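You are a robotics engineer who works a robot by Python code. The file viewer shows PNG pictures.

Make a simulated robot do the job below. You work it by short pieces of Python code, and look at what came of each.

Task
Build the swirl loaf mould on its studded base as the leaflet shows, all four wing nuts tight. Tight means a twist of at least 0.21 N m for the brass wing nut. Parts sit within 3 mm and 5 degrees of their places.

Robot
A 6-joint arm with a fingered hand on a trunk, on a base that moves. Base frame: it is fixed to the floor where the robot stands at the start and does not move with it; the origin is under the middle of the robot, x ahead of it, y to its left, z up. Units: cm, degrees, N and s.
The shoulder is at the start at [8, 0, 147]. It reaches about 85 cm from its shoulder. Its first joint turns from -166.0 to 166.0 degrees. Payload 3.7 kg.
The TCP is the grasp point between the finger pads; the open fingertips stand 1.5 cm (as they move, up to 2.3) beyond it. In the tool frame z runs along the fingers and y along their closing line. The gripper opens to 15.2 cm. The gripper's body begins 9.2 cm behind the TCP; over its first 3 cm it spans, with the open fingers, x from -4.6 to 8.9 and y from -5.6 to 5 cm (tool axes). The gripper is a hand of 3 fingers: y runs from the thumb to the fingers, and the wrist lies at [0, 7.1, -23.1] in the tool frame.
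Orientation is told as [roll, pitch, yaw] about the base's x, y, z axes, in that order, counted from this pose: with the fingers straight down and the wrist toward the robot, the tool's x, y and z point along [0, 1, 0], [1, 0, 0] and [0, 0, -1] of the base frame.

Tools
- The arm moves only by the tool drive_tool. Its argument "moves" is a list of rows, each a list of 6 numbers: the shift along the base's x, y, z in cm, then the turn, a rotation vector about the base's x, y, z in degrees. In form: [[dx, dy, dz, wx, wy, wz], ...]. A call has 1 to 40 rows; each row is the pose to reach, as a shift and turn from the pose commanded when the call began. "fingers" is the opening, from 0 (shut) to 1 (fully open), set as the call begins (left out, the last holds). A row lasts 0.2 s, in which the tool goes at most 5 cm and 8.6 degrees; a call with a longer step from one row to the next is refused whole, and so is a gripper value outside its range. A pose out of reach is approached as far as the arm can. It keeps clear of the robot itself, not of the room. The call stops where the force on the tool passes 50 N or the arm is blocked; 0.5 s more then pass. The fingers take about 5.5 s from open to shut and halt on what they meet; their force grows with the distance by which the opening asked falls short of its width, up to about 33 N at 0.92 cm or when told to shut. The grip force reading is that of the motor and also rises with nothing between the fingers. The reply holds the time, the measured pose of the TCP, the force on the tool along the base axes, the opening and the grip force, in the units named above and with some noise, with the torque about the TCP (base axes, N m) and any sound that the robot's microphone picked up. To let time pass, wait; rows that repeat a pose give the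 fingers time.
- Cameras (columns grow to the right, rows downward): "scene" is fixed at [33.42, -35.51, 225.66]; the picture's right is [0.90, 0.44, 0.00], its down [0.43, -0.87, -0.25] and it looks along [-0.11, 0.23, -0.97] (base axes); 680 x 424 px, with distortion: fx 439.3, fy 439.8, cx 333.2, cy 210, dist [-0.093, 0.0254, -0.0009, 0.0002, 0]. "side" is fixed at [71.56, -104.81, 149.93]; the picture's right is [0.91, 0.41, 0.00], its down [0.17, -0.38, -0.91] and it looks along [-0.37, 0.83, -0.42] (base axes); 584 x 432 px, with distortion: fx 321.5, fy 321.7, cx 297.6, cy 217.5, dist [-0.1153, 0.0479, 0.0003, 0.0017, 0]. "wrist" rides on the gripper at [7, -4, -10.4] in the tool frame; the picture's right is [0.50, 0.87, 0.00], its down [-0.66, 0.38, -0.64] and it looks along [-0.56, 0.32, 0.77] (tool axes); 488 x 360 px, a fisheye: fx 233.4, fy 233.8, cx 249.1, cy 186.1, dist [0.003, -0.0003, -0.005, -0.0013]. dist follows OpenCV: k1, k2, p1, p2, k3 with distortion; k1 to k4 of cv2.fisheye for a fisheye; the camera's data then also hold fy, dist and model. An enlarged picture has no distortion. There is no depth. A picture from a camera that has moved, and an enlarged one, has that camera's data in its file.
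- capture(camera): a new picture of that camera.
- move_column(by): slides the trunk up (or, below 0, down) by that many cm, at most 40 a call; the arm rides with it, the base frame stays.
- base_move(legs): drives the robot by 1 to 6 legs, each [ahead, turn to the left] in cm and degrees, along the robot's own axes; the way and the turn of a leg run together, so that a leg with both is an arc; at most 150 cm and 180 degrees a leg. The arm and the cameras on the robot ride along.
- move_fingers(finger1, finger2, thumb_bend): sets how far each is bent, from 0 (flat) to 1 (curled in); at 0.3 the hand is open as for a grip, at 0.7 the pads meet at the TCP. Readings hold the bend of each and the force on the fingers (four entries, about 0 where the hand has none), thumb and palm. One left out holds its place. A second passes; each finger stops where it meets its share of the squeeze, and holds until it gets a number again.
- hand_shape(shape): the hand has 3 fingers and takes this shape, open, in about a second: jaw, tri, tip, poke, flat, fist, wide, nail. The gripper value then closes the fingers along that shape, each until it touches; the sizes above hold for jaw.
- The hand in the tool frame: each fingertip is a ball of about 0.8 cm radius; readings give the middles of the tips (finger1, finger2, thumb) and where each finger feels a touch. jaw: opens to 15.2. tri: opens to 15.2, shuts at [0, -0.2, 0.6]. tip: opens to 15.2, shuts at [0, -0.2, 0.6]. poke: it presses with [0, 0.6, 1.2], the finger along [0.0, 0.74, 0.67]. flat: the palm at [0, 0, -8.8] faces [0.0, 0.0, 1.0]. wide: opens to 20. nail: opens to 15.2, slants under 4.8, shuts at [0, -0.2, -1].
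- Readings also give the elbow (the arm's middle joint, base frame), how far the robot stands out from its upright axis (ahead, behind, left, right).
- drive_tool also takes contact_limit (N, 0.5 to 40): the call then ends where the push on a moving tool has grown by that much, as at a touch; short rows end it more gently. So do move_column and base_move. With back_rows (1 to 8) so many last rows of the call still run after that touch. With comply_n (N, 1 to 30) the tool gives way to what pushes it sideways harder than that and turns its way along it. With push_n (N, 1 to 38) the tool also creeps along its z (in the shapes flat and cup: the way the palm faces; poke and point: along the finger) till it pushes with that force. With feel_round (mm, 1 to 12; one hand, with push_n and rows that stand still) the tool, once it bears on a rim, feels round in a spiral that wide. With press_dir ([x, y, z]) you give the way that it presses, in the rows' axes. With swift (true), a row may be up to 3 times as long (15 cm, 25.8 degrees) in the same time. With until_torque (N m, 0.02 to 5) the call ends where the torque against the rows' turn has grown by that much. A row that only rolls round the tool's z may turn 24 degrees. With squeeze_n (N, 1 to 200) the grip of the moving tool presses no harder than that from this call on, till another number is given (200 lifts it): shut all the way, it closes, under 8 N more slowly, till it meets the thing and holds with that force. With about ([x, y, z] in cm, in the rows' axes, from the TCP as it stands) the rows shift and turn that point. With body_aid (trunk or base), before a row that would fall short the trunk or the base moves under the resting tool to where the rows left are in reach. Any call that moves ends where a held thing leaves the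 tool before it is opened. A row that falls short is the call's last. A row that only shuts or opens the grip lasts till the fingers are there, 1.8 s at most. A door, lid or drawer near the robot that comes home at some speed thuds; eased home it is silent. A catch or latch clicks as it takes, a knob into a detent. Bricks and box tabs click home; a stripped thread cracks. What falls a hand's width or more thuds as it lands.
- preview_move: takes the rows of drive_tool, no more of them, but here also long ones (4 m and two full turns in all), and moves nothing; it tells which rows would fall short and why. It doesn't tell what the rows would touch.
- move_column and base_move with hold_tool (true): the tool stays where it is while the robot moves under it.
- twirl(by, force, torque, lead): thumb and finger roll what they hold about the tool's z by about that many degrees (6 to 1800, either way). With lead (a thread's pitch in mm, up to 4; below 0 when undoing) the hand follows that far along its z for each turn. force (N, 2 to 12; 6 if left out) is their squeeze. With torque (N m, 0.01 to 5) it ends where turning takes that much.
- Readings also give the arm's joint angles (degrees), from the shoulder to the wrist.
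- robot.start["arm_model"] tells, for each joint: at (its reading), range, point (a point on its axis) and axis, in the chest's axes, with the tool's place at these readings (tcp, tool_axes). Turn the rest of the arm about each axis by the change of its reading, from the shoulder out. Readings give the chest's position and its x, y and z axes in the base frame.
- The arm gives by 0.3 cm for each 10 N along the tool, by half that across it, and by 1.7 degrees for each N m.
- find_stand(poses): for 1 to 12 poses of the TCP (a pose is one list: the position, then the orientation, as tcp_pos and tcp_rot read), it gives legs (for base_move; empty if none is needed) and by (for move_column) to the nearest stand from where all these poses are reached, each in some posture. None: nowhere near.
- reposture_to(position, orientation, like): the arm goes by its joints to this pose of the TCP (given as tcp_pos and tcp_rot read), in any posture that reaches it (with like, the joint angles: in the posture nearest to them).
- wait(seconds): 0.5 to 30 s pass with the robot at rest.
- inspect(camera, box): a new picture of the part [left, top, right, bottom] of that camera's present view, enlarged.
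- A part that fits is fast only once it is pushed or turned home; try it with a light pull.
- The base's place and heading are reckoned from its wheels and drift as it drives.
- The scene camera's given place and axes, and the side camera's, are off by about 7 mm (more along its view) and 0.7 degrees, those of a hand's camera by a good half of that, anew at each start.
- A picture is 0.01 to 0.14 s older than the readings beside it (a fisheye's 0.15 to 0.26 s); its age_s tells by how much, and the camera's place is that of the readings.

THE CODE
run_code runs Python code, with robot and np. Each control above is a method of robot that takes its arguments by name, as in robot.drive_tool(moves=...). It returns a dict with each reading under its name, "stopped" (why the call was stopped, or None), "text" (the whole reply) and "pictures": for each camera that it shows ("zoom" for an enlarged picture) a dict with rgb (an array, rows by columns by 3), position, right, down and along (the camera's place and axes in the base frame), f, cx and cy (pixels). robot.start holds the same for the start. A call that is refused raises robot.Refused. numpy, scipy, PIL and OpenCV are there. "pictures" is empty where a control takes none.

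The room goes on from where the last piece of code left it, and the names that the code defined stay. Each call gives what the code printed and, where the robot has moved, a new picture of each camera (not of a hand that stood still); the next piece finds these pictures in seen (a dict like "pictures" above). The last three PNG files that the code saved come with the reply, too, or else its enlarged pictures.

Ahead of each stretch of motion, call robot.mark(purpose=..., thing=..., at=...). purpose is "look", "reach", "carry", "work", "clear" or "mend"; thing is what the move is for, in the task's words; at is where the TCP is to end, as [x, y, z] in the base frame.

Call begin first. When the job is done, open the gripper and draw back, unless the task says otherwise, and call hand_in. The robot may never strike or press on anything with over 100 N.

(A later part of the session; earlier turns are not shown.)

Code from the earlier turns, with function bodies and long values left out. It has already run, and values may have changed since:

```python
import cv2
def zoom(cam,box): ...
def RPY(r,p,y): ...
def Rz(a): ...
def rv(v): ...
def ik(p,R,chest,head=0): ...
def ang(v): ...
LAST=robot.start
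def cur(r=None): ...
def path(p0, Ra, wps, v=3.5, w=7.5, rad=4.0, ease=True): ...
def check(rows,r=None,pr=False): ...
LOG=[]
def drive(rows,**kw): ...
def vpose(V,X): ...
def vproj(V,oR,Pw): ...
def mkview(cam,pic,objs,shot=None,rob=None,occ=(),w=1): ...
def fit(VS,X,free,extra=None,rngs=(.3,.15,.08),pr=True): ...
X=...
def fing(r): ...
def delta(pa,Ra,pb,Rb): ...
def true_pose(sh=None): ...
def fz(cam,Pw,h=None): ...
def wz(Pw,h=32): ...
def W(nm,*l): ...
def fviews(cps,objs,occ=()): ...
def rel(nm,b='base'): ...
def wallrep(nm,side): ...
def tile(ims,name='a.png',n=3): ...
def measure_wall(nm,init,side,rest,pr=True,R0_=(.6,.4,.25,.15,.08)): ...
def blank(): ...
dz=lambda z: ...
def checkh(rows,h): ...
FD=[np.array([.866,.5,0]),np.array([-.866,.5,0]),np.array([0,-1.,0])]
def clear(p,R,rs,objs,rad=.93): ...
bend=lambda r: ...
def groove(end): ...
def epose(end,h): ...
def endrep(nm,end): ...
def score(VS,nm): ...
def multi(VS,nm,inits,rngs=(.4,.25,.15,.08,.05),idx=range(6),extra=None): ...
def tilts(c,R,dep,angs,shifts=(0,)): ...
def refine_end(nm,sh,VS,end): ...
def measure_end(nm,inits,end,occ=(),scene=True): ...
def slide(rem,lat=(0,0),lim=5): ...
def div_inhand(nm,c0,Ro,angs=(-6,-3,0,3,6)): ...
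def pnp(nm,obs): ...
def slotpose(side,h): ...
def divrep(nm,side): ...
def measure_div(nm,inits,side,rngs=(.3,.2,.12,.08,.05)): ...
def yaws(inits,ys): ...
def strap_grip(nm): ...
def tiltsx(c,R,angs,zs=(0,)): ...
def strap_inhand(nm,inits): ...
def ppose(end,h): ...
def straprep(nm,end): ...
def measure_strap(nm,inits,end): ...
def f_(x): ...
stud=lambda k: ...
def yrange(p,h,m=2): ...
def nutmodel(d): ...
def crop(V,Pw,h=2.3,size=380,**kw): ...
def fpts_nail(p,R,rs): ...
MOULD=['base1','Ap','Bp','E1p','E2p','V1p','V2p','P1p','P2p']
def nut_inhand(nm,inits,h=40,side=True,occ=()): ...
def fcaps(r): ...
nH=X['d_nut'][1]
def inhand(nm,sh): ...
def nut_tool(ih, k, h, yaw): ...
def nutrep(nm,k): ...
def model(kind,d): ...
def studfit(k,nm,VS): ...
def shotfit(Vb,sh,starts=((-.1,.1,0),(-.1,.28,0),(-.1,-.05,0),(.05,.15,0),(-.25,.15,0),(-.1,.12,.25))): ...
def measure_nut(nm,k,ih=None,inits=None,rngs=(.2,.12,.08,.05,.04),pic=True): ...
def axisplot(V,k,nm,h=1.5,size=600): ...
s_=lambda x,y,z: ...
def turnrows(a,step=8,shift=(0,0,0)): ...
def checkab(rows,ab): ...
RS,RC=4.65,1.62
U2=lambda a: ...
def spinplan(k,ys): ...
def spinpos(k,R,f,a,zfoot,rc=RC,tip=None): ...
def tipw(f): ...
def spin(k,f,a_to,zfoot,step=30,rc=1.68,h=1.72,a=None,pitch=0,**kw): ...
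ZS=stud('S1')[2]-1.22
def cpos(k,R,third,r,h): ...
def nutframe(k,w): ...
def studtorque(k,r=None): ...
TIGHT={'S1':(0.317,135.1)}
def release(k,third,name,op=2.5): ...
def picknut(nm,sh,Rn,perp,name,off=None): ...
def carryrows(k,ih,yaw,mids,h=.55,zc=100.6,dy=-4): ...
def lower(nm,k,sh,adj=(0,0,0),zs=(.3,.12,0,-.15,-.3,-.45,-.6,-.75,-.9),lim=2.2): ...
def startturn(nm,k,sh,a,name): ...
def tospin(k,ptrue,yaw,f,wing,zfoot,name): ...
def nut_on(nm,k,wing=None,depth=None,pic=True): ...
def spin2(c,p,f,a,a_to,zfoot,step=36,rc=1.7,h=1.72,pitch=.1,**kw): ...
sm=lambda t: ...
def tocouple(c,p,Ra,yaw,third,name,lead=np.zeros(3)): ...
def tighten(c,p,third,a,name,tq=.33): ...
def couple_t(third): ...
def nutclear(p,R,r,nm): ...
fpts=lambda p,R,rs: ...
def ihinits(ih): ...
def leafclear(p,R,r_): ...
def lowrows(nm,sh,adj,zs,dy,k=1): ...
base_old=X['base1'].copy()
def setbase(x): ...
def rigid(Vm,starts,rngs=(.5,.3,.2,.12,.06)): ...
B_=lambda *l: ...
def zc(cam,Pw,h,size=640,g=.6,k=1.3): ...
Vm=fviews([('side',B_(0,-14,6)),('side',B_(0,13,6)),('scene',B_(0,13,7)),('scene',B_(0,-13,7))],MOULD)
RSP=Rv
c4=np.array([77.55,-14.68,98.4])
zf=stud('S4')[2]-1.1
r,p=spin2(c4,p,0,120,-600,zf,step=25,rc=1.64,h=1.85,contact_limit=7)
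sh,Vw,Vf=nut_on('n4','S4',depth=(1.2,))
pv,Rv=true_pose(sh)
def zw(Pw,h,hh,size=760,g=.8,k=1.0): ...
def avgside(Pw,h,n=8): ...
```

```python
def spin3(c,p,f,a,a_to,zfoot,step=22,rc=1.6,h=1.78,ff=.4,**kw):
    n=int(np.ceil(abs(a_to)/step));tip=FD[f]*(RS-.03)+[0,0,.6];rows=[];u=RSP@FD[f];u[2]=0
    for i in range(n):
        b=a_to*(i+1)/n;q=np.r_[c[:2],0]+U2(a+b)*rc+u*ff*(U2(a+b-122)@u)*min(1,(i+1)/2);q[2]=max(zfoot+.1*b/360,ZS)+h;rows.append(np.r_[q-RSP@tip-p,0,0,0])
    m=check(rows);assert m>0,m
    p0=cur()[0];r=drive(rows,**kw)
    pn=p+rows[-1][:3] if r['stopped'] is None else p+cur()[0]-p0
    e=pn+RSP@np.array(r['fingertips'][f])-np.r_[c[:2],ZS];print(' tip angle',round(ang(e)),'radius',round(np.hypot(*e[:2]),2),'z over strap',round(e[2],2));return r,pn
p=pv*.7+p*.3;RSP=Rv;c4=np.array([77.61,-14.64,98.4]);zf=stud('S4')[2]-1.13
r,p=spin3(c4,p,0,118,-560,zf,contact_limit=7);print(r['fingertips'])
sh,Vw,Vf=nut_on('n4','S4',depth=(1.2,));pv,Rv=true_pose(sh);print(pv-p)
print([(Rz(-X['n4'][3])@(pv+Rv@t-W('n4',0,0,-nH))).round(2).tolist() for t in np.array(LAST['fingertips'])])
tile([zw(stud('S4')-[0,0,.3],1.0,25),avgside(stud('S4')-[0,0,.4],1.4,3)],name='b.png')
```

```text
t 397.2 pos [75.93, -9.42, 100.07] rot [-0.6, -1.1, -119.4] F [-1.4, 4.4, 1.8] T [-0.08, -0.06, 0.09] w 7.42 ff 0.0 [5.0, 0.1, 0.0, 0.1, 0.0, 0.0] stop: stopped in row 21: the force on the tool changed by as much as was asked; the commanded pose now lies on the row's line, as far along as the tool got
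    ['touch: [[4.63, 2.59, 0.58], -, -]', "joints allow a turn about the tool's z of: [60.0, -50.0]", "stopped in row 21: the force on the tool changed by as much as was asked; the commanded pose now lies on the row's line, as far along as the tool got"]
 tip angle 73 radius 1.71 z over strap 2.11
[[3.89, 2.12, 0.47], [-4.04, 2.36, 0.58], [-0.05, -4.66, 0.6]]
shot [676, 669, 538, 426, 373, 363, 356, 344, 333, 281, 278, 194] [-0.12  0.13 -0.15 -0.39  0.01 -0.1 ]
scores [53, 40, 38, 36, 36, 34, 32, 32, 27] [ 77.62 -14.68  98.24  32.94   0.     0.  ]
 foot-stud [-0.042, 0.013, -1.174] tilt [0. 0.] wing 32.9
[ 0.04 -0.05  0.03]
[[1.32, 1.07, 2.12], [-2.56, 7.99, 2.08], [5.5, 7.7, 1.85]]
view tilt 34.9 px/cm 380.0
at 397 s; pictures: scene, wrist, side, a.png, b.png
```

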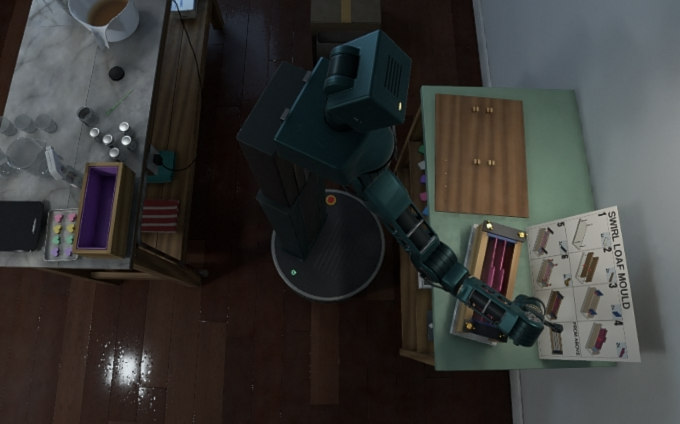

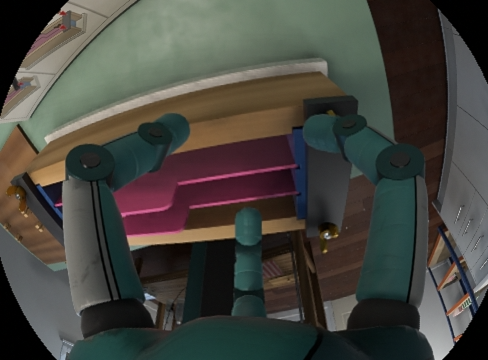

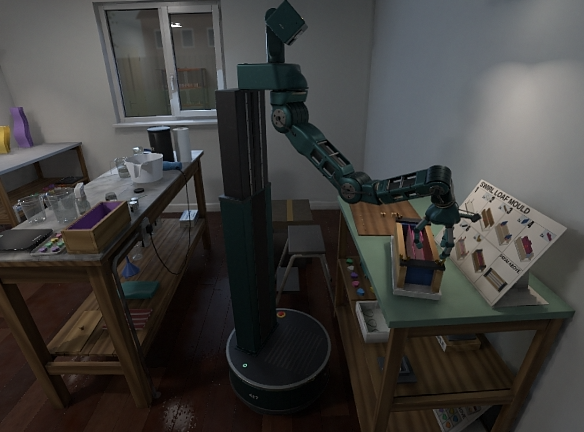

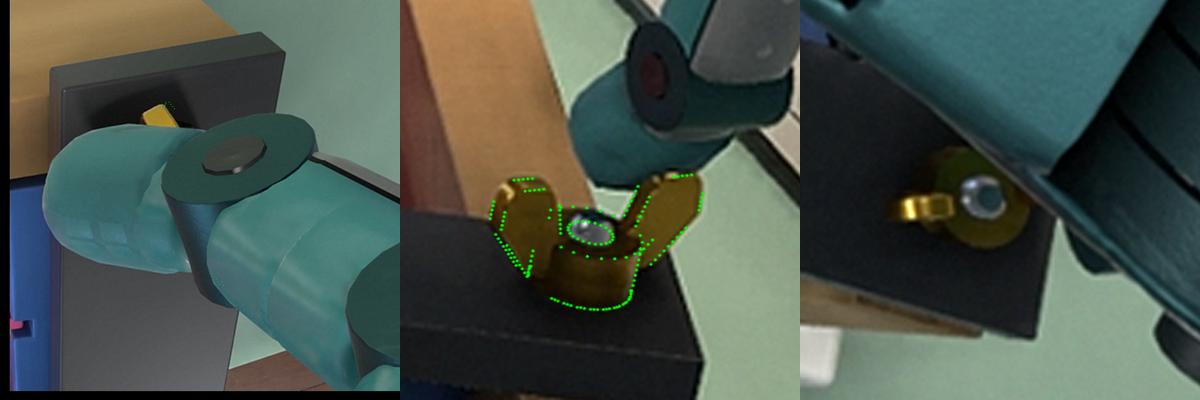

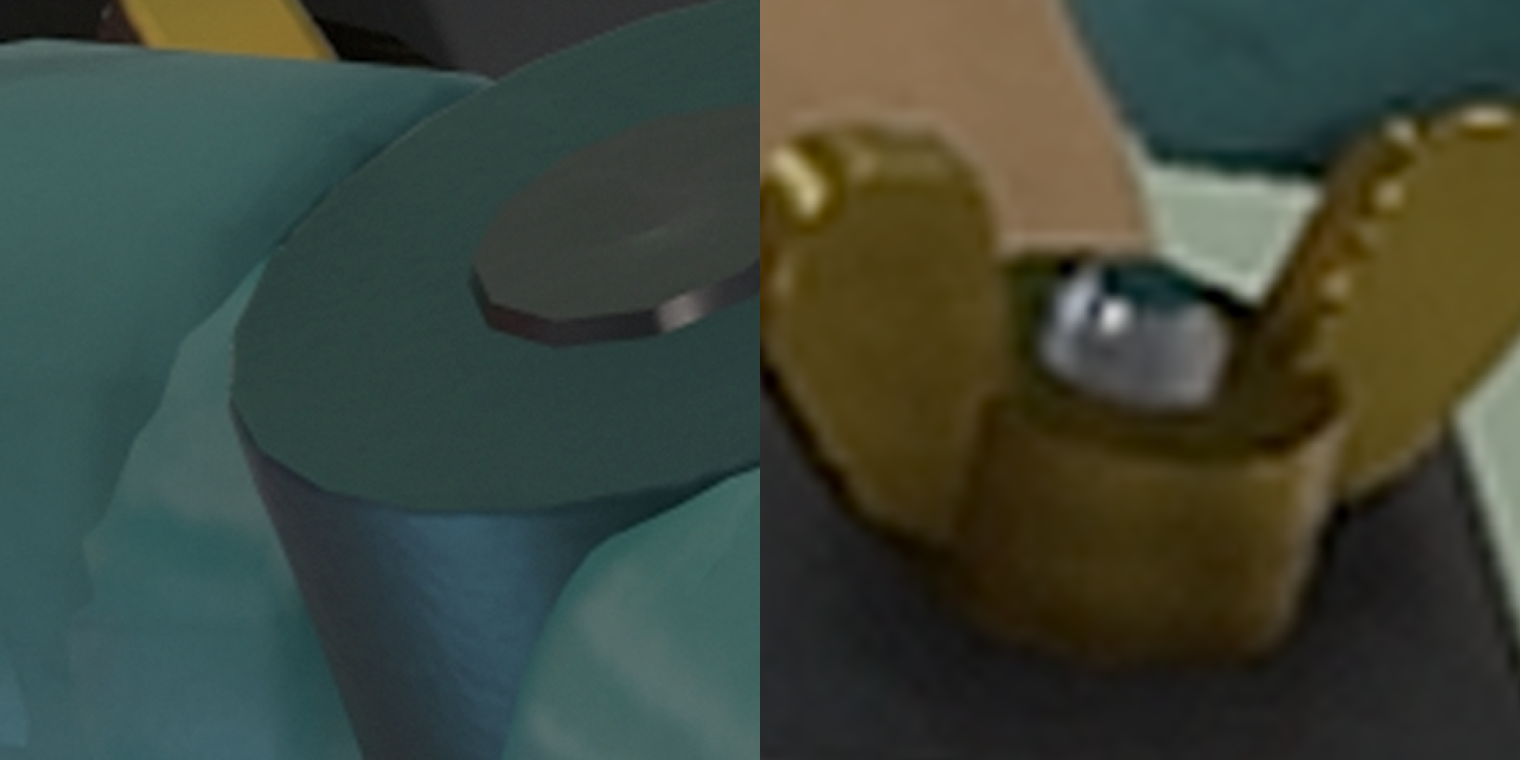

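```python
c4=X['n4'][:3].copy();ch=np.array(LAST['chest position'])
def cpose(c,yaw,third,t,r_,h):
    R=RPY(0,0,yaw);ln=np.cross([0,0,1.],R@FD[third]);R=rv(ln*t)@R;m=np.r_[c[:2],ZS+h];return m+R@(FD[third]*r_/2+[0,0,1.0]),R
for yaw,third in ((-79,0),(-83,0),(-140,0),(-137,1),(-184,1),(-188,1)):
    for t in (0,-5,-10,-15):
        out=[]
        for h in (1.33,3.2):
            so=ik(*cpose(c4,yaw,third,t,2.36,h),ch);out.append((round(so[0][0],1),so[0][1].round(0).tolist()) if so else None)
        print(yaw,t,out)
```

```text
-79 0 [None, None]
-79 -5 [None, None]
-79 -10 [(np.float64(9.4), [21.0, 63.0, 0.0, 32.0, 35.0, -106.0, 61.0]), (np.float64(6.0), [21.0, 63.0, 0.0, 36.0, 36.0, -109.0, 64.0])]
-79 -15 [(np.float64(6.4), [21.0, 55.0, 0.0, 48.0, 36.0, -109.0, 63.0]), (np.float64(3.7), [21.0, 56.0, 0.0, 51.0, 36.0, -111.0, 65.0])]
-83 0 [None, None]
-83 -5 [None, None]
-83 -10 [(np.float64(9.7), [21.0, 61.0, 0.0, 36.0, 36.0, -105.0, 66.0]), (np.float64(6.6), [21.0, 61.0, 0.0, 40.0, 36.0, -108.0, 68.0])]
-83 -15 [(np.float64(7.6), [21.0, 54.0, 0.0, 51.0, 36.0, -107.0, 68.0]), (np.float64(5.0), [21.0, 55.0, 0.0, 53.0, 37.0, -110.0, 70.0])]
-140 0 [(np.float64(27.8), [22.0, 50.0, 0.0, 58.0, 35.0, -87.0, 123.0]), (np.float64(25.2), [22.0, 51.0, 0.0, 60.0, 35.0, -90.0, 124.0])]
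-140 -5 [(np.float64(27.6), [20.0, 48.0, 0.0, 63.0, 30.0, -87.0, 123.0]), (np.float64(24.9), [20.0, 49.0, 0.0, 65.0, 30.0, -90.0, 125.0])]
-140 -10 [(np.float64(27.6), [19.0, 46.0, 0.0, 67.0, 25.0, -87.0, 123.0]), (np.float64(24.9), [19.0, 47.0, 0.0, 69.0, 25.0, -90.0, 124.0])]
-140 -15 [(np.float64(28.0), [17.0, 45.0, 0.0, 71.0, 21.0, -87.0, 123.0]), (np.float64(25.2), [17.0, 46.0, 0.0, 73.0, 21.0, -90.0, 124.0])]
-137 0 [(np.float64(23.7), [21.0, 47.0, 0.0, 64.0, 35.0, -91.0, 123.0]), (np.float64(21.2), [21.0, 48.0, 0.0, 66.0, 36.0, -94.0, 125.0])]
-137 -5 [(np.float64(23.1), [21.0, 52.0, 0.0, 56.0, 35.0, -92.0, 123.0]), (np.float64(20.5), [21.0, 52.0, 0.0, 58.0, 35.0, -94.0, 125.0])]
-137 -10 [(np.float64(23.9), [21.0, 57.0, 0.0, 44.0, 35.0, -91.0, 123.0]), (np.float64(21.0), [21.0, 58.0, 0.0, 47.0, 35.0, -94.0, 125.0])]
-137 -15 [(np.float64(21.6), [21.0, 66.0, 0.0, 24.0, 34.0, -86.0, 119.0]), (np.float64(24.6), [21.0, 65.0, 0.0, 30.0, 34.0, -90.0, 122.0])]
-184 0 [(np.float64(2.4), [16.0, 41.0, 0.0, 77.0, 8.0, -78.0, 170.0]), (np.float64(2.0), [16.0, 42.0, 0.0, 78.0, 7.0, -81.0, 170.0])]
-184 -5 [(np.float64(1.9), [17.0, 44.0, 0.0, 72.0, 12.0, -80.0, 170.0]), (np.float64(1.3), [17.0, 45.0, 0.0, 74.0, 11.0, -83.0, 171.0])]
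-184 -10 [(np.float64(1.6), [19.0, 46.0, 0.0, 67.0, 15.0, -81.0, 170.0]), (np.float64(0.8), [19.0, 48.0, 0.0, 69.0, 15.0, -84.0, 171.0])]
-184 -15 [(np.float64(1.6), [20.0, 49.0, 0.0, 61.0, 19.0, -81.0, 170.0]), (np.float64(0.6), [20.0, 50.0, 0.0, 63.0, 19.0, -84.0, 171.0])]
-188 0 [(np.float64(-1.8), [15.0, 41.0, 0.0, 77.0, 5.0, -78.0, 174.0]), (np.float64(-2.0), [15.0, 42.0, 0.0, 78.0, 5.0, -81.0, 174.0])]
-188 -5 [(np.float64(-2.2), [17.0, 43.0, 0.0, 73.0, 9.0, -79.0, 174.0]), (np.float64(-2.6), [17.0, 45.0, 0.0, 74.0, 9.0, -82.0, 175.0])]
-188 -10 [(np.float64(-2.4), [18.0, 46.0, 0.0, 68.0, 13.0, -80.0, 174.0]), (np.float64(-3.1), [18.0, 47.0, 0.0, 70.0, 13.0, -83.0, 175.0])]
-188 -15 [(np.float64(-2.5), [20.0, 49.0, 0.0, 62.0, 17.0, -81.0, 175.0]), (np.float64(-3.4), [20.0, 50.0, 0.0, 64.0, 17.0, -84.0, 175.0])]
at 397 s; pictures: none, as the robot has not moved
```

```python
p=pv.copy();Ra=Rv;pt,Rt=cpose(c4,-78,0,-11,2.36,1.38);d=delta(p,Ra,pt,Rt)
ts=[0,.04,.16,.31,.46,.61,.76,.9,1,1,1,1,1,1];zs=[.6,1.2,1.3,1.3,1.2,1.0,.6,.2,-.2]+list(np.linspace(-.2,d[2],5)[1:])+[d[2]]
rows=[np.r_[d[:2]*t+np.array([-.2,.3])*(i<2),z,d[3:]*t] for i,(t,z) in enumerate(zip(ts,zs))];m=check(rows);print(d,m);assert m>1
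robot.mark(purpose='reach',thing='fourth wing nut',at=pt.round(2).tolist())
r=drive(rows,fingers=fing(2.5),contact_limit=10)
sh,Vw,Vf=nut_on('n4','S4',wing=[26,33,40],depth=(1.2,));pv,Rv=true_pose(sh);print(pv-pt,X['n4'][:3]-c4)
print([(Rz(-X['n4'][3])@(pv+Rv@t-W('n4',0,0,-nH))).round(2).tolist() for t in np.array(LAST['fingertips'])])
```

```text
[ 3.09 -5.8  -1.99 -5.65 -9.42 41.53] 4.848547685407738
t 401.7 pos [78.97, -15.65, 97.91] rot [9.2, -5.1, -78.6] F [-0.4, -0.4, -1.1] T [0.01, 0.03, -0.01] w 3.12 ff 0.0 [0.0, 0.0, 0.0, 0.1, 0.0, 0.0] stop: None
    ["joints allow a turn about the tool's z of: [110.0, 0.0]"]
shot [390, 377, 297, 265, 246, 221, 205, 199, 182, 173, 106, 101] [-0.18  0.29  0.23 -0.11 -0.04  0.03]
scores [44, 43, 32] [ 77.62 -14.63  98.22  31.69   0.     0.  ]
 foot-stud [-0.038, 0.065, -1.197] tilt [0. 0.] wing 31.7
[-0.11 -0.26  0.21] [ 0.    0.05 -0.02]
[[2.12, -2.86, 2.25], [-1.87, -1.45, 1.56], [1.26, 1.16, 1.58]]
at 402 s; pictures: scene, wrist, side, a.png
```

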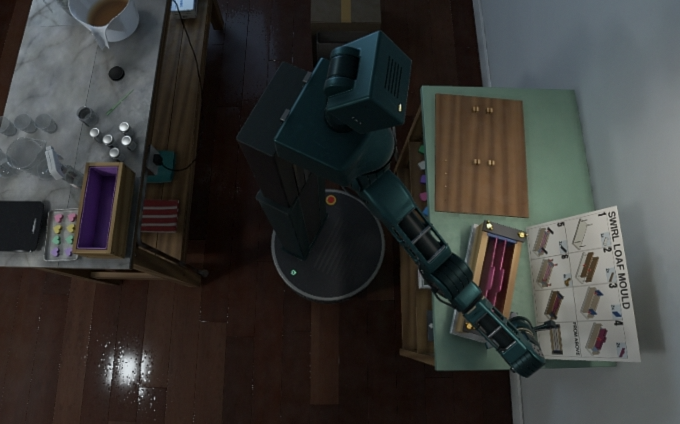

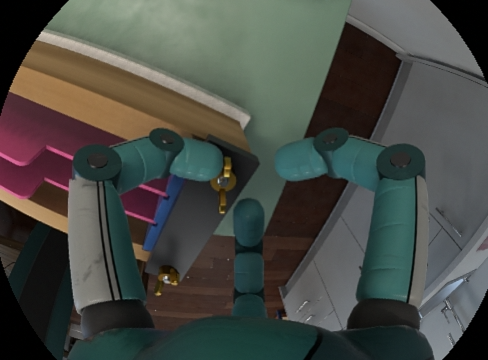

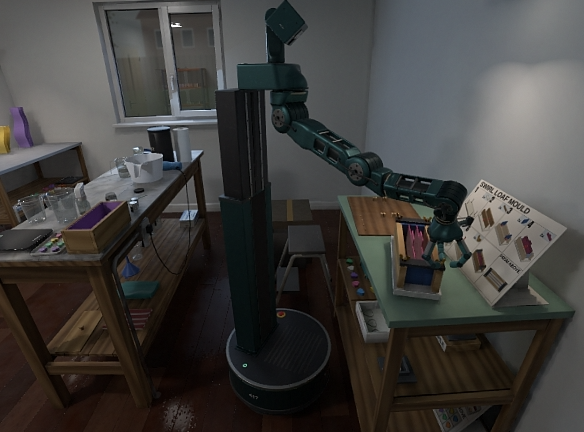

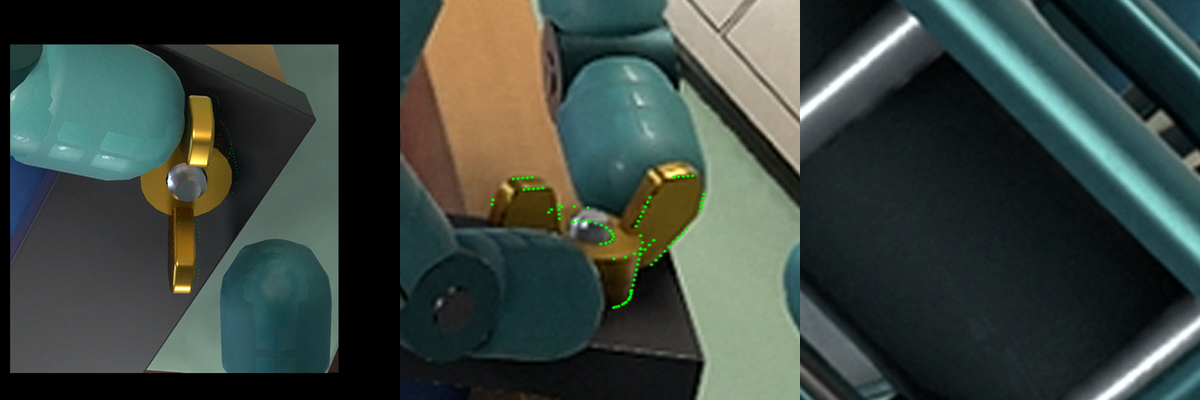

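```python
x0=X[sh].copy();n0=X['n4'].copy()
inits=[(n0[:3]+[a,b,0],Rz(32.5)) for a in (-.2,-.1,0,.1) for b in (-.1,0,.1,.2)]
multi(Vw,'n4',inits,rngs=(.12,.08,.05),idx=range(4),extra=lambda X:(X['n4'][:3]-n0[:3])/.2)
tile([crop(Vw[0],X['n4'][:3],2.3,800)])
print(X['n4'][:3]-n0[:3],[(Rz(-X['n4'][3])@(pv+Rv@t-W('n4',0,0,-nH))).round(2).tolist() for t in np.array(LAST['fingertips'])])
```

```text
scores [37, 37, 37, 36, 35, 35, 31, 31, 31, 28, 22, 16, 13, 13, 11, 9] [ 77.52 -14.6   98.2   31.86   0.     0.  ]
[-0.1   0.02 -0.02] [[2.19, -2.94, 2.27], [-1.8, -1.52, 1.58], [1.34, 1.08, 1.6]]
at 402 s; pictures: a.png
```

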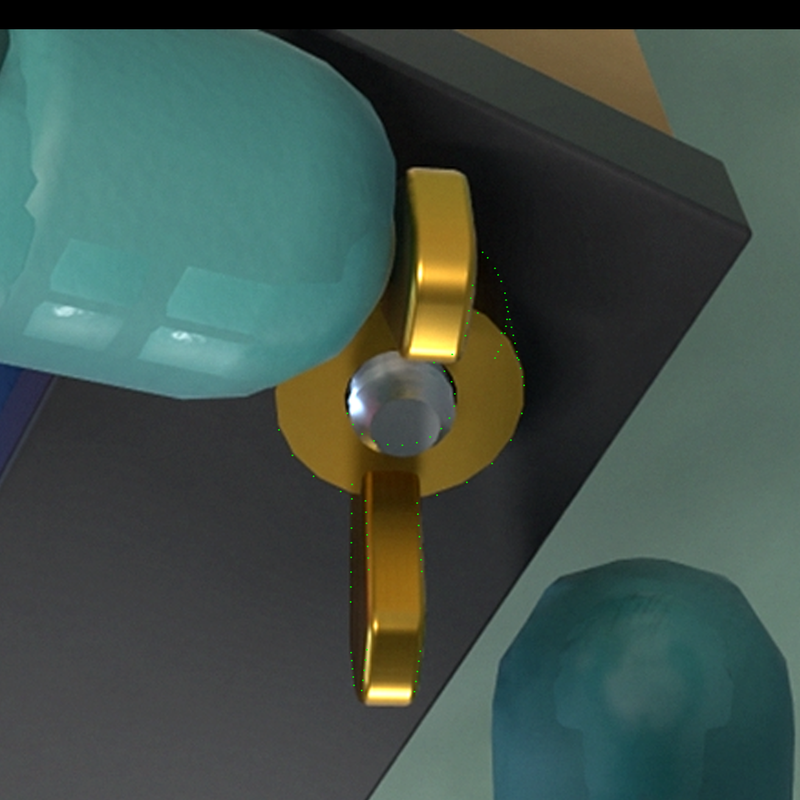

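```python
ab=Rv@(-FD[0]*.9+[0,0,-1.0]);sft=W('n4',0,0,-nH)+[0,0,1.42]-(pv+ab);n=36;a=-90
rows=[np.r_[sft*min(1,(i+1)/1.5),0,0,a*max(0,i-1)/n] for i in range(n+2)];m=checkab(rows,ab);print(sft,m);assert m>.3
robot.mark(purpose='work',thing='fourth wing nut',at=(pv+sft).round(2).tolist())
r=drive(rows,fingers=fing(1.9),about=ab.round(3).tolist(),until_torque=.33);print('torque about the stud',couple_t(0))
sh,Vw,Vf=nut_on('n4','S4',depth=(1.22,))
```

```text
[-0.26  0.42 -0.23] 8.098064780647036
t 411.5 pos [77.78, -15.82, 97.53] rot [8.7, -5.0, -155.4] F [0.8, -0.8, -0.4] T [0.02, -0.04, 0.26] w 2.09 ff 0.1 [0.0, 9.0, 0.0, 0.0, 9.4, 0.0] stop: stopped in row 35: the torque grew by the amount asked; the commanded pose is now the measured one
    ['touch: [-, [-1.92, 0.52, -1.24], [0.27, -1.22, -0.91]]', "joints allow a turn about the tool's z of: [30.0, -60.0]", 'stopped in row 35: the torque grew by the amount asked; the commanded pose is now the measured one']
torque about the stud 0.268
shot [422, 385, 360, 344, 308, 299, 295, 262, 255, 234, 213, 183] [-0.24  0.29  0.02 -0.62  0.12  0.18]
scores [38, 37, 36, 31, 31, 28, 26, 23, 11] [ 77.69 -14.63  98.39 145.53   0.     0.  ]
 foot-stud [0.024, 0.061, -1.029] tilt [0. 0.] wing 145.5
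at 411 s; pictures: scene, wrist, side, a.png
```

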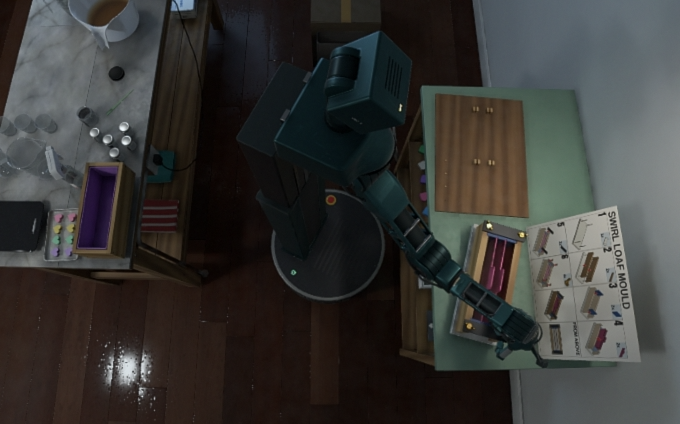

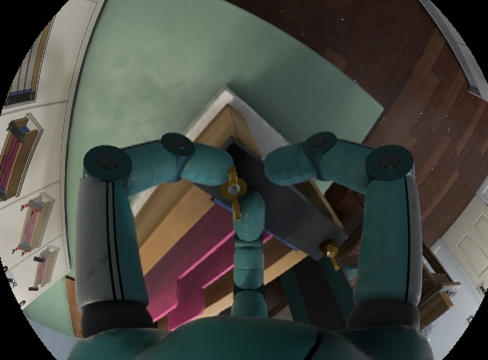

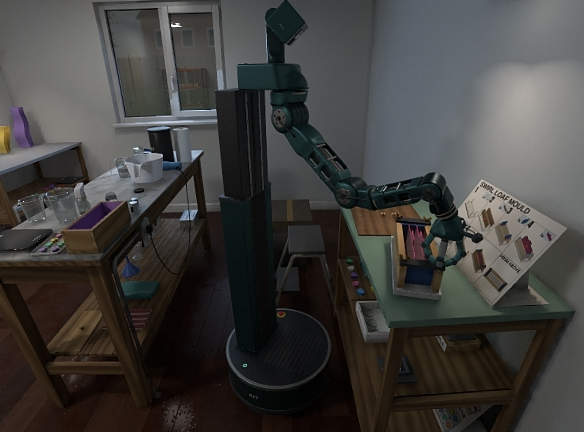

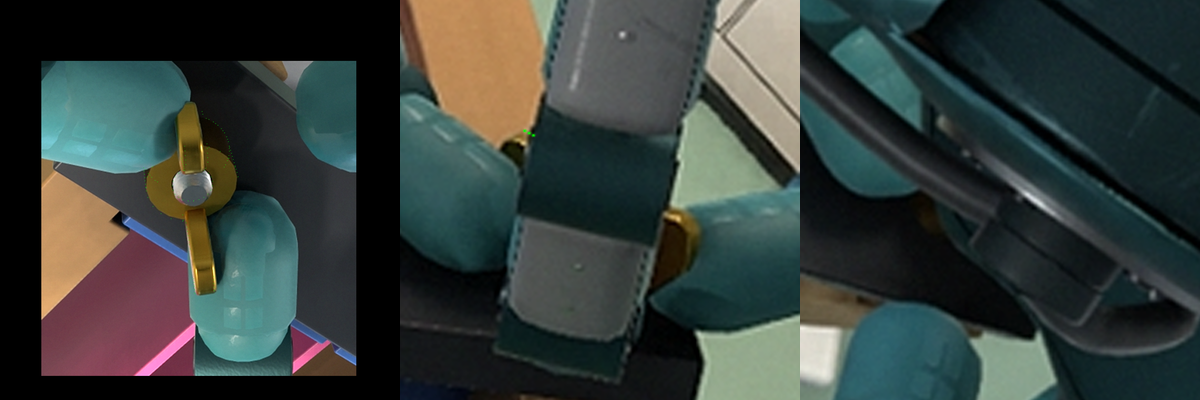

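```python
TIGHT['S4']=(0.3,145.5)
p,Ra=cur();mid=p+Ra@(-FD[0]*.9+[0,0,-1.]);rows=[]
for a,e,z in ((7,1.,0),(14,1.1,.3),(19,1.2,1.5),(22,1.2,3.2)):
    R1=Rz(a)@Ra;p1=mid+R1@(FD[0]*e+[0,0,1.])+[0,0,z];rows.append(delta(p,Ra,p1,R1))
pe=np.array([62,-33,108.]);print([yrange(pe,135),yrange([72,-20,106],135)])
Re=RPY(0,0,-160)
rr=path(p1,R1,[(p1+[-1,-1,4],R1),(pe,Re)],v=3,w=5,rad=3)
rows=np.vstack([rows]+[delta(p,Ra,p1+x[:3],rv(x[3:])@R1) for x in rr]);m=check(rows);print(len(rows),m,(p+rows[:,:3]).round(1).tolist());assert m>1
robot.mark(purpose='clear',thing='swirl loaf mould',at=pe.tolist())
r=drive(rows,fingers=.6);print(r['text'])
```

```text
[(-200, -158), (-188, -126)]
15 3.4692250786618786 [[77.9, -15.9, 97.5], [78.1, -16.0, 97.9], [78.2, -16.1, 99.1], [78.3, -16.1, 100.8], [78.0, -16.3, 101.8], [77.3, -17.0, 103.8], [75.7, -18.7, 105.1], [73.8, -20.7, 105.5], [71.9, -22.7, 105.9], [70.0, -24.7, 106.3], [68.1, -26.7, 106.7], [66.2, -28.6, 107.1], [64.3, -30.6, 107.5], [62.8, -32.2, 107.8], [62.0, -33.0, 108.0]]
t 414.9 pos [61.86, -33.11, 107.95] rot [-0.1, -0.3, -160.5] F [0.0, 0.3, 0.6] T [0.01, -0.01, 0.05] w 9.01 ff 0.1 [0.1, 0.1, 0.0, 0.0, 0.0, 0.1] stop: None
    ["joints allow a turn about the tool's z of: [40.0, -10.0]"]
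clock: 414.9
tcp_pos: [61.86, -33.11, 107.95]
tcp_rot: [-0.1, -0.3, -160.5]
force: [0.0, 0.3, 0.6]
wrist_torque: [0.01, -0.01, 0.05]
gripper_width: 9.01
finger_force: 0.1
shape: nail
bend: [0.46, 0.46, 0.46]
finger forces: [0.1, 0.1, 0.0, 0.0, 0.0, 0.1]
fingertips: [[4.63, 2.71, 0.64], [-4.67, 2.63, 0.64], [0.04, -5.42, 0.6]]
joint angles: [46.9, 48.1, 0.0, 87.4, 39.1, -111.7, 136.4]
elbow: [41.21, -20.2, 115.01]
joints allow a turn about the tool's z of: [40.0, -10.0]
trunk travel left (down, up): [-71.1, 12.9]
robot x, y, heading: [14.09, -0.14, -0.1]
stands out: [56.4, 26.8, 30.4, 41.5]
chest position: [14.01, -0.01, 135.11]
chest axes: [[1.0, 0.0025, 0.0], [-0.0025, 1.0, 0.0002], [0.0, -0.0002, 1.0]]
at 415 s; pictures: scene, wrist, side
```

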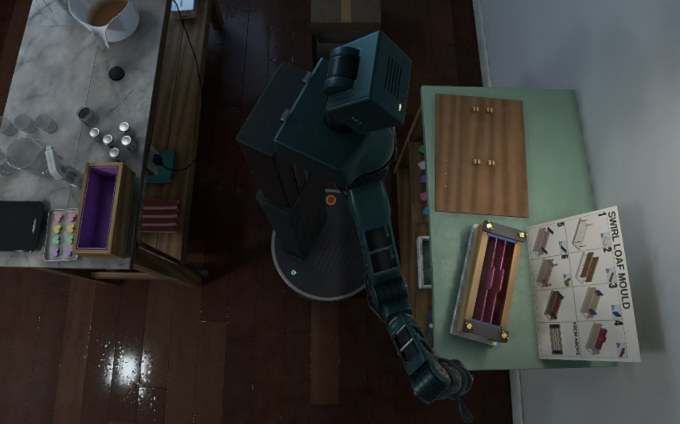

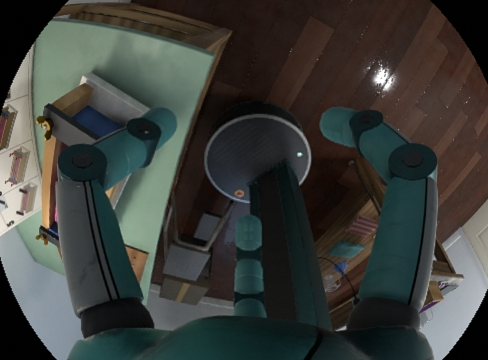

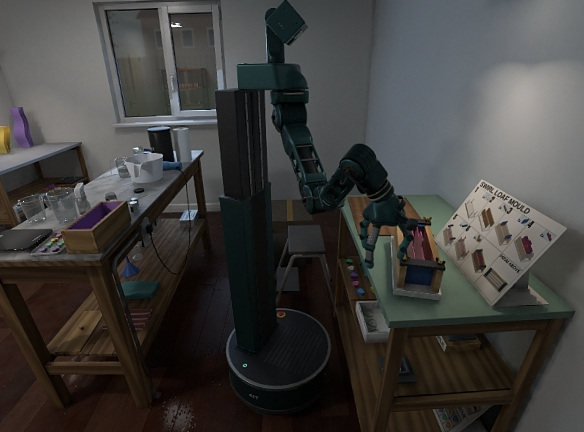

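```python
Vm=fviews([('side',B_(0,-14,6)),('side',B_(0,13,6)),('scene',B_(0,13,7)),('scene',B_(0,-13,7)),('scene',B_(0,0,7))],MOULD);rigid(Vm,[X['base1'].copy()],rngs=(.3,.15,.06))
print('base moved',(X['base1']-base_old).round(2))
keep={k:X[k].copy() for k in MOULD}
fit(Vm,X,{k:range(6) for k in MOULD[1:]},lambda X:np.concatenate([(X[k]-keep[k])/np.array([.5,.5,.5,3,3,3]) for k in MOULD[1:]]),rngs=(.25,.15,.08,.05),pr=False)
for k in MOULD[1:]: c,R=rel(k,'base1');print(k,c.round(2).tolist(),round(ang(R[:,0]),2),np.degrees(R[:2,2]).round(1))
ims=[]
for nm,k in (('n2','S1'),('n3','S2'),('n1','S3'),('n4','S4')):
    c=stud(k)+[0,0,.2];Vf=fviews([('side',c),('scene',c)],[nm],[])
    multi(Vf,nm,[(stud(k)+[0,0,nH-1.22],Rz(TIGHT[k][1]+w_)) for w_ in (-8,-2,4)],rngs=(.2,.12,.06),idx=range(4),extra=lambda X:(X[nm][:2]-stud(k)[:2])/.04);print(k,TIGHT[k],end='');nutrep(nm,k)
    ims+=[zc('side',c,2.5,380),zc('scene',c,2.5,380)]
tile(ims,n=4,name='a.png')
br=lambda im:np.clip((im/255.)**.7*1.25*255,0,255).astype(np.uint8)
tile([br(zoom('scene',b)['rgb']) for b in ([440,212,550,281],[435,281,545,350])],n=1,name='b.png')
tile([br(zoom('scene',b)['rgb']) for b in ([520,225,630,294],[525,292,635,361])],n=1,name='c.png')
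print([ (n,r.get('clock'),l) for n,r in LOG[-45:] for l in r['text'].splitlines() if any(w in l for w in ('sound','crack','thud','heard','click'))])
```

```text
[(2476, [69.84, -0.64, 10.56])]
base moved [ 0.06 -0.78  0.   -1.9   0.    0.  ]
Ap [5.21, -0.05, 7.96] 179.95 [0.6 0.1]
Bp [-5.34, 0.01, 8.01] -0.11 [ 0. -0.]
E1p [-0.16, -13.37, 8.01] 89.56 [-0.3 -0. ]
E2p [-0.12, 13.44, 8.02] -90.33 [0.3 0.4]
V1p [1.4, 0.12, 7.43] 0.46 [-0.  -1.2]
V2p [-1.53, 0.1, 7.8] 0.15 [ 0.1 -0.2]
P1p [0.01, -15.18, 8.97] -0.65 [ 0.  -0.2]
P2p [0.03, 15.34, 9.01] -0.81 [0.3 0.2]
scores [60, 60, 50] [ 61.86  13.48  98.22 135.57   0.     0.  ]
S1 (0.317, 135.1) foot-stud [-0.089, 0.054, -1.197] tilt [0. 0.] wing 135.6
scores [127, 127, 127] [72.06 15.36 98.22 12.95  0.    0.  ]
S2 (0.35, 14.7) foot-stud [-0.077, 0.036, -1.197] tilt [0. 0.] wing 13.0
scores [97, 94, 67] [ 67.43 -16.55  98.21 170.98   0.     0.  ]
S3 (0.28, 169.7) foot-stud [-0.112, 0.043, -1.207] tilt [0. 0.] wing 171.0
scores [131, 131, 80] [ 77.64 -14.65  98.18 148.15   0.     0.  ]
S4 (0.3, 145.5) foot-stud [-0.1, 0.037, -1.233] tilt [0. 0.] wing 148.1
[]
at 415 s; pictures: a.png, b.png, c.png
```

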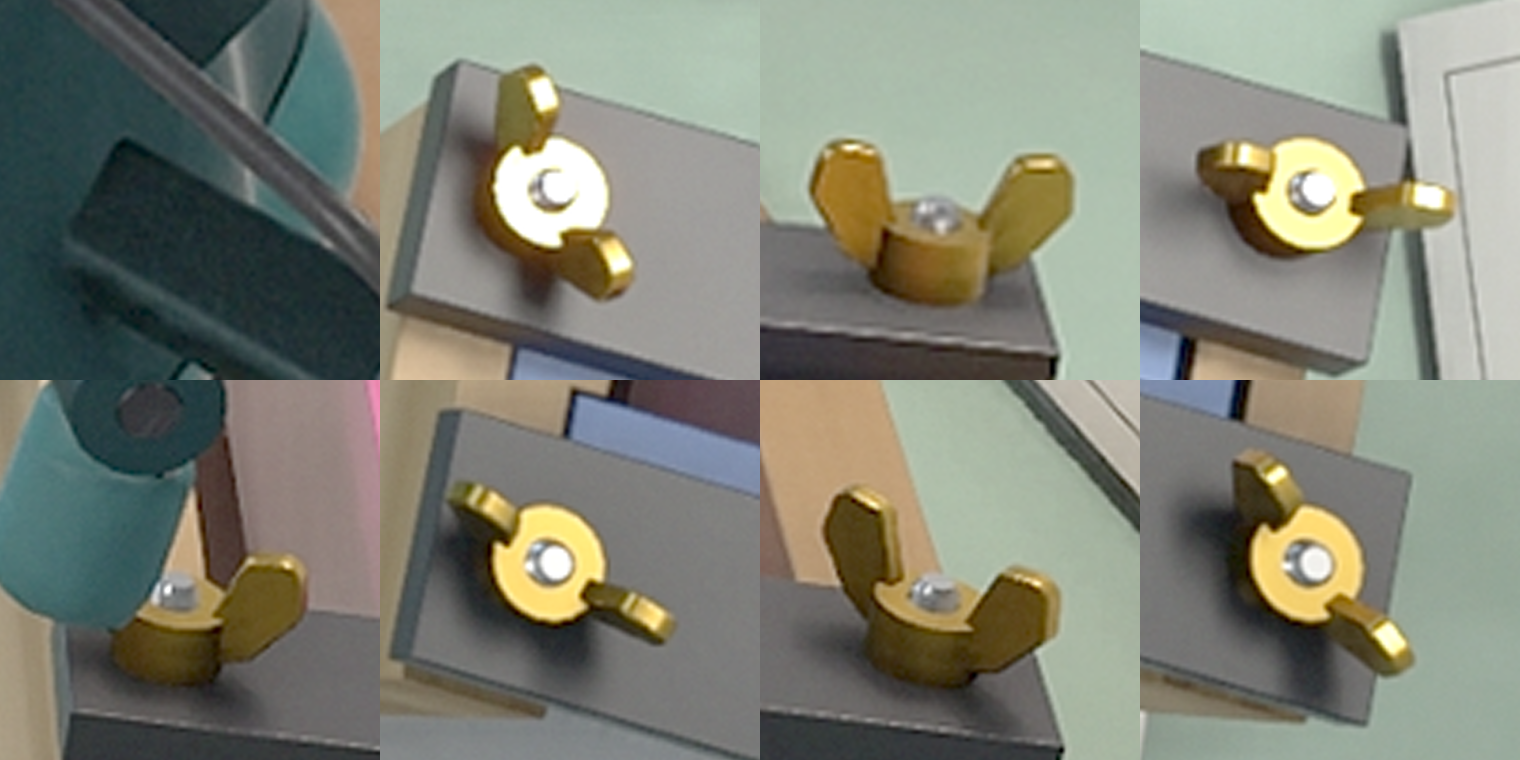

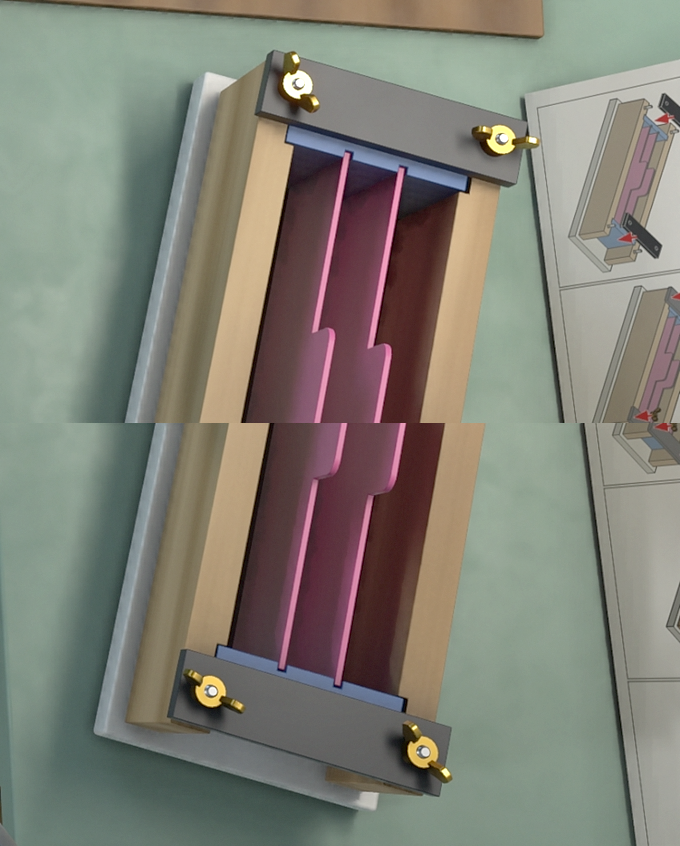

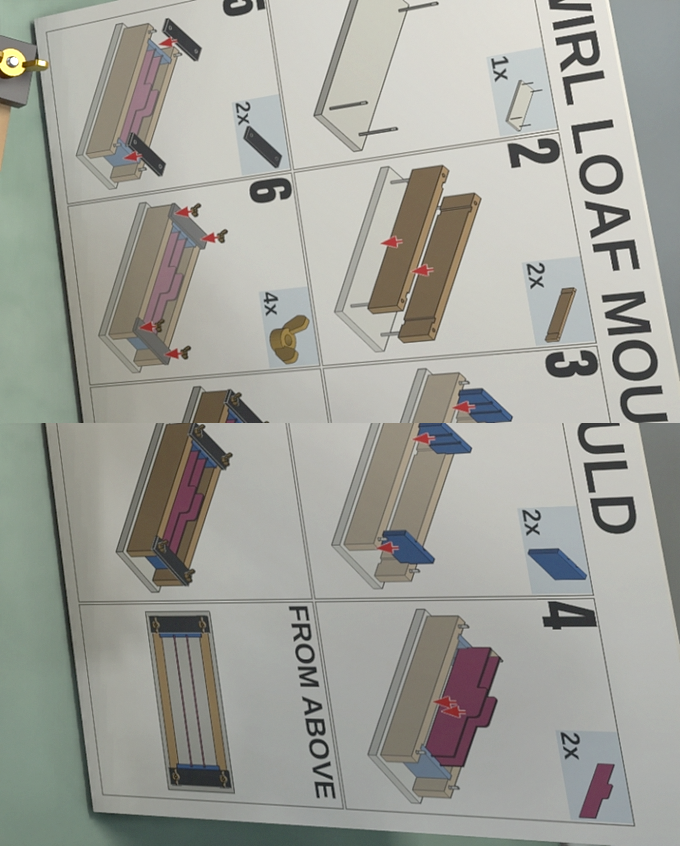

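Request:
hand_in()

```text
Handed in.
```

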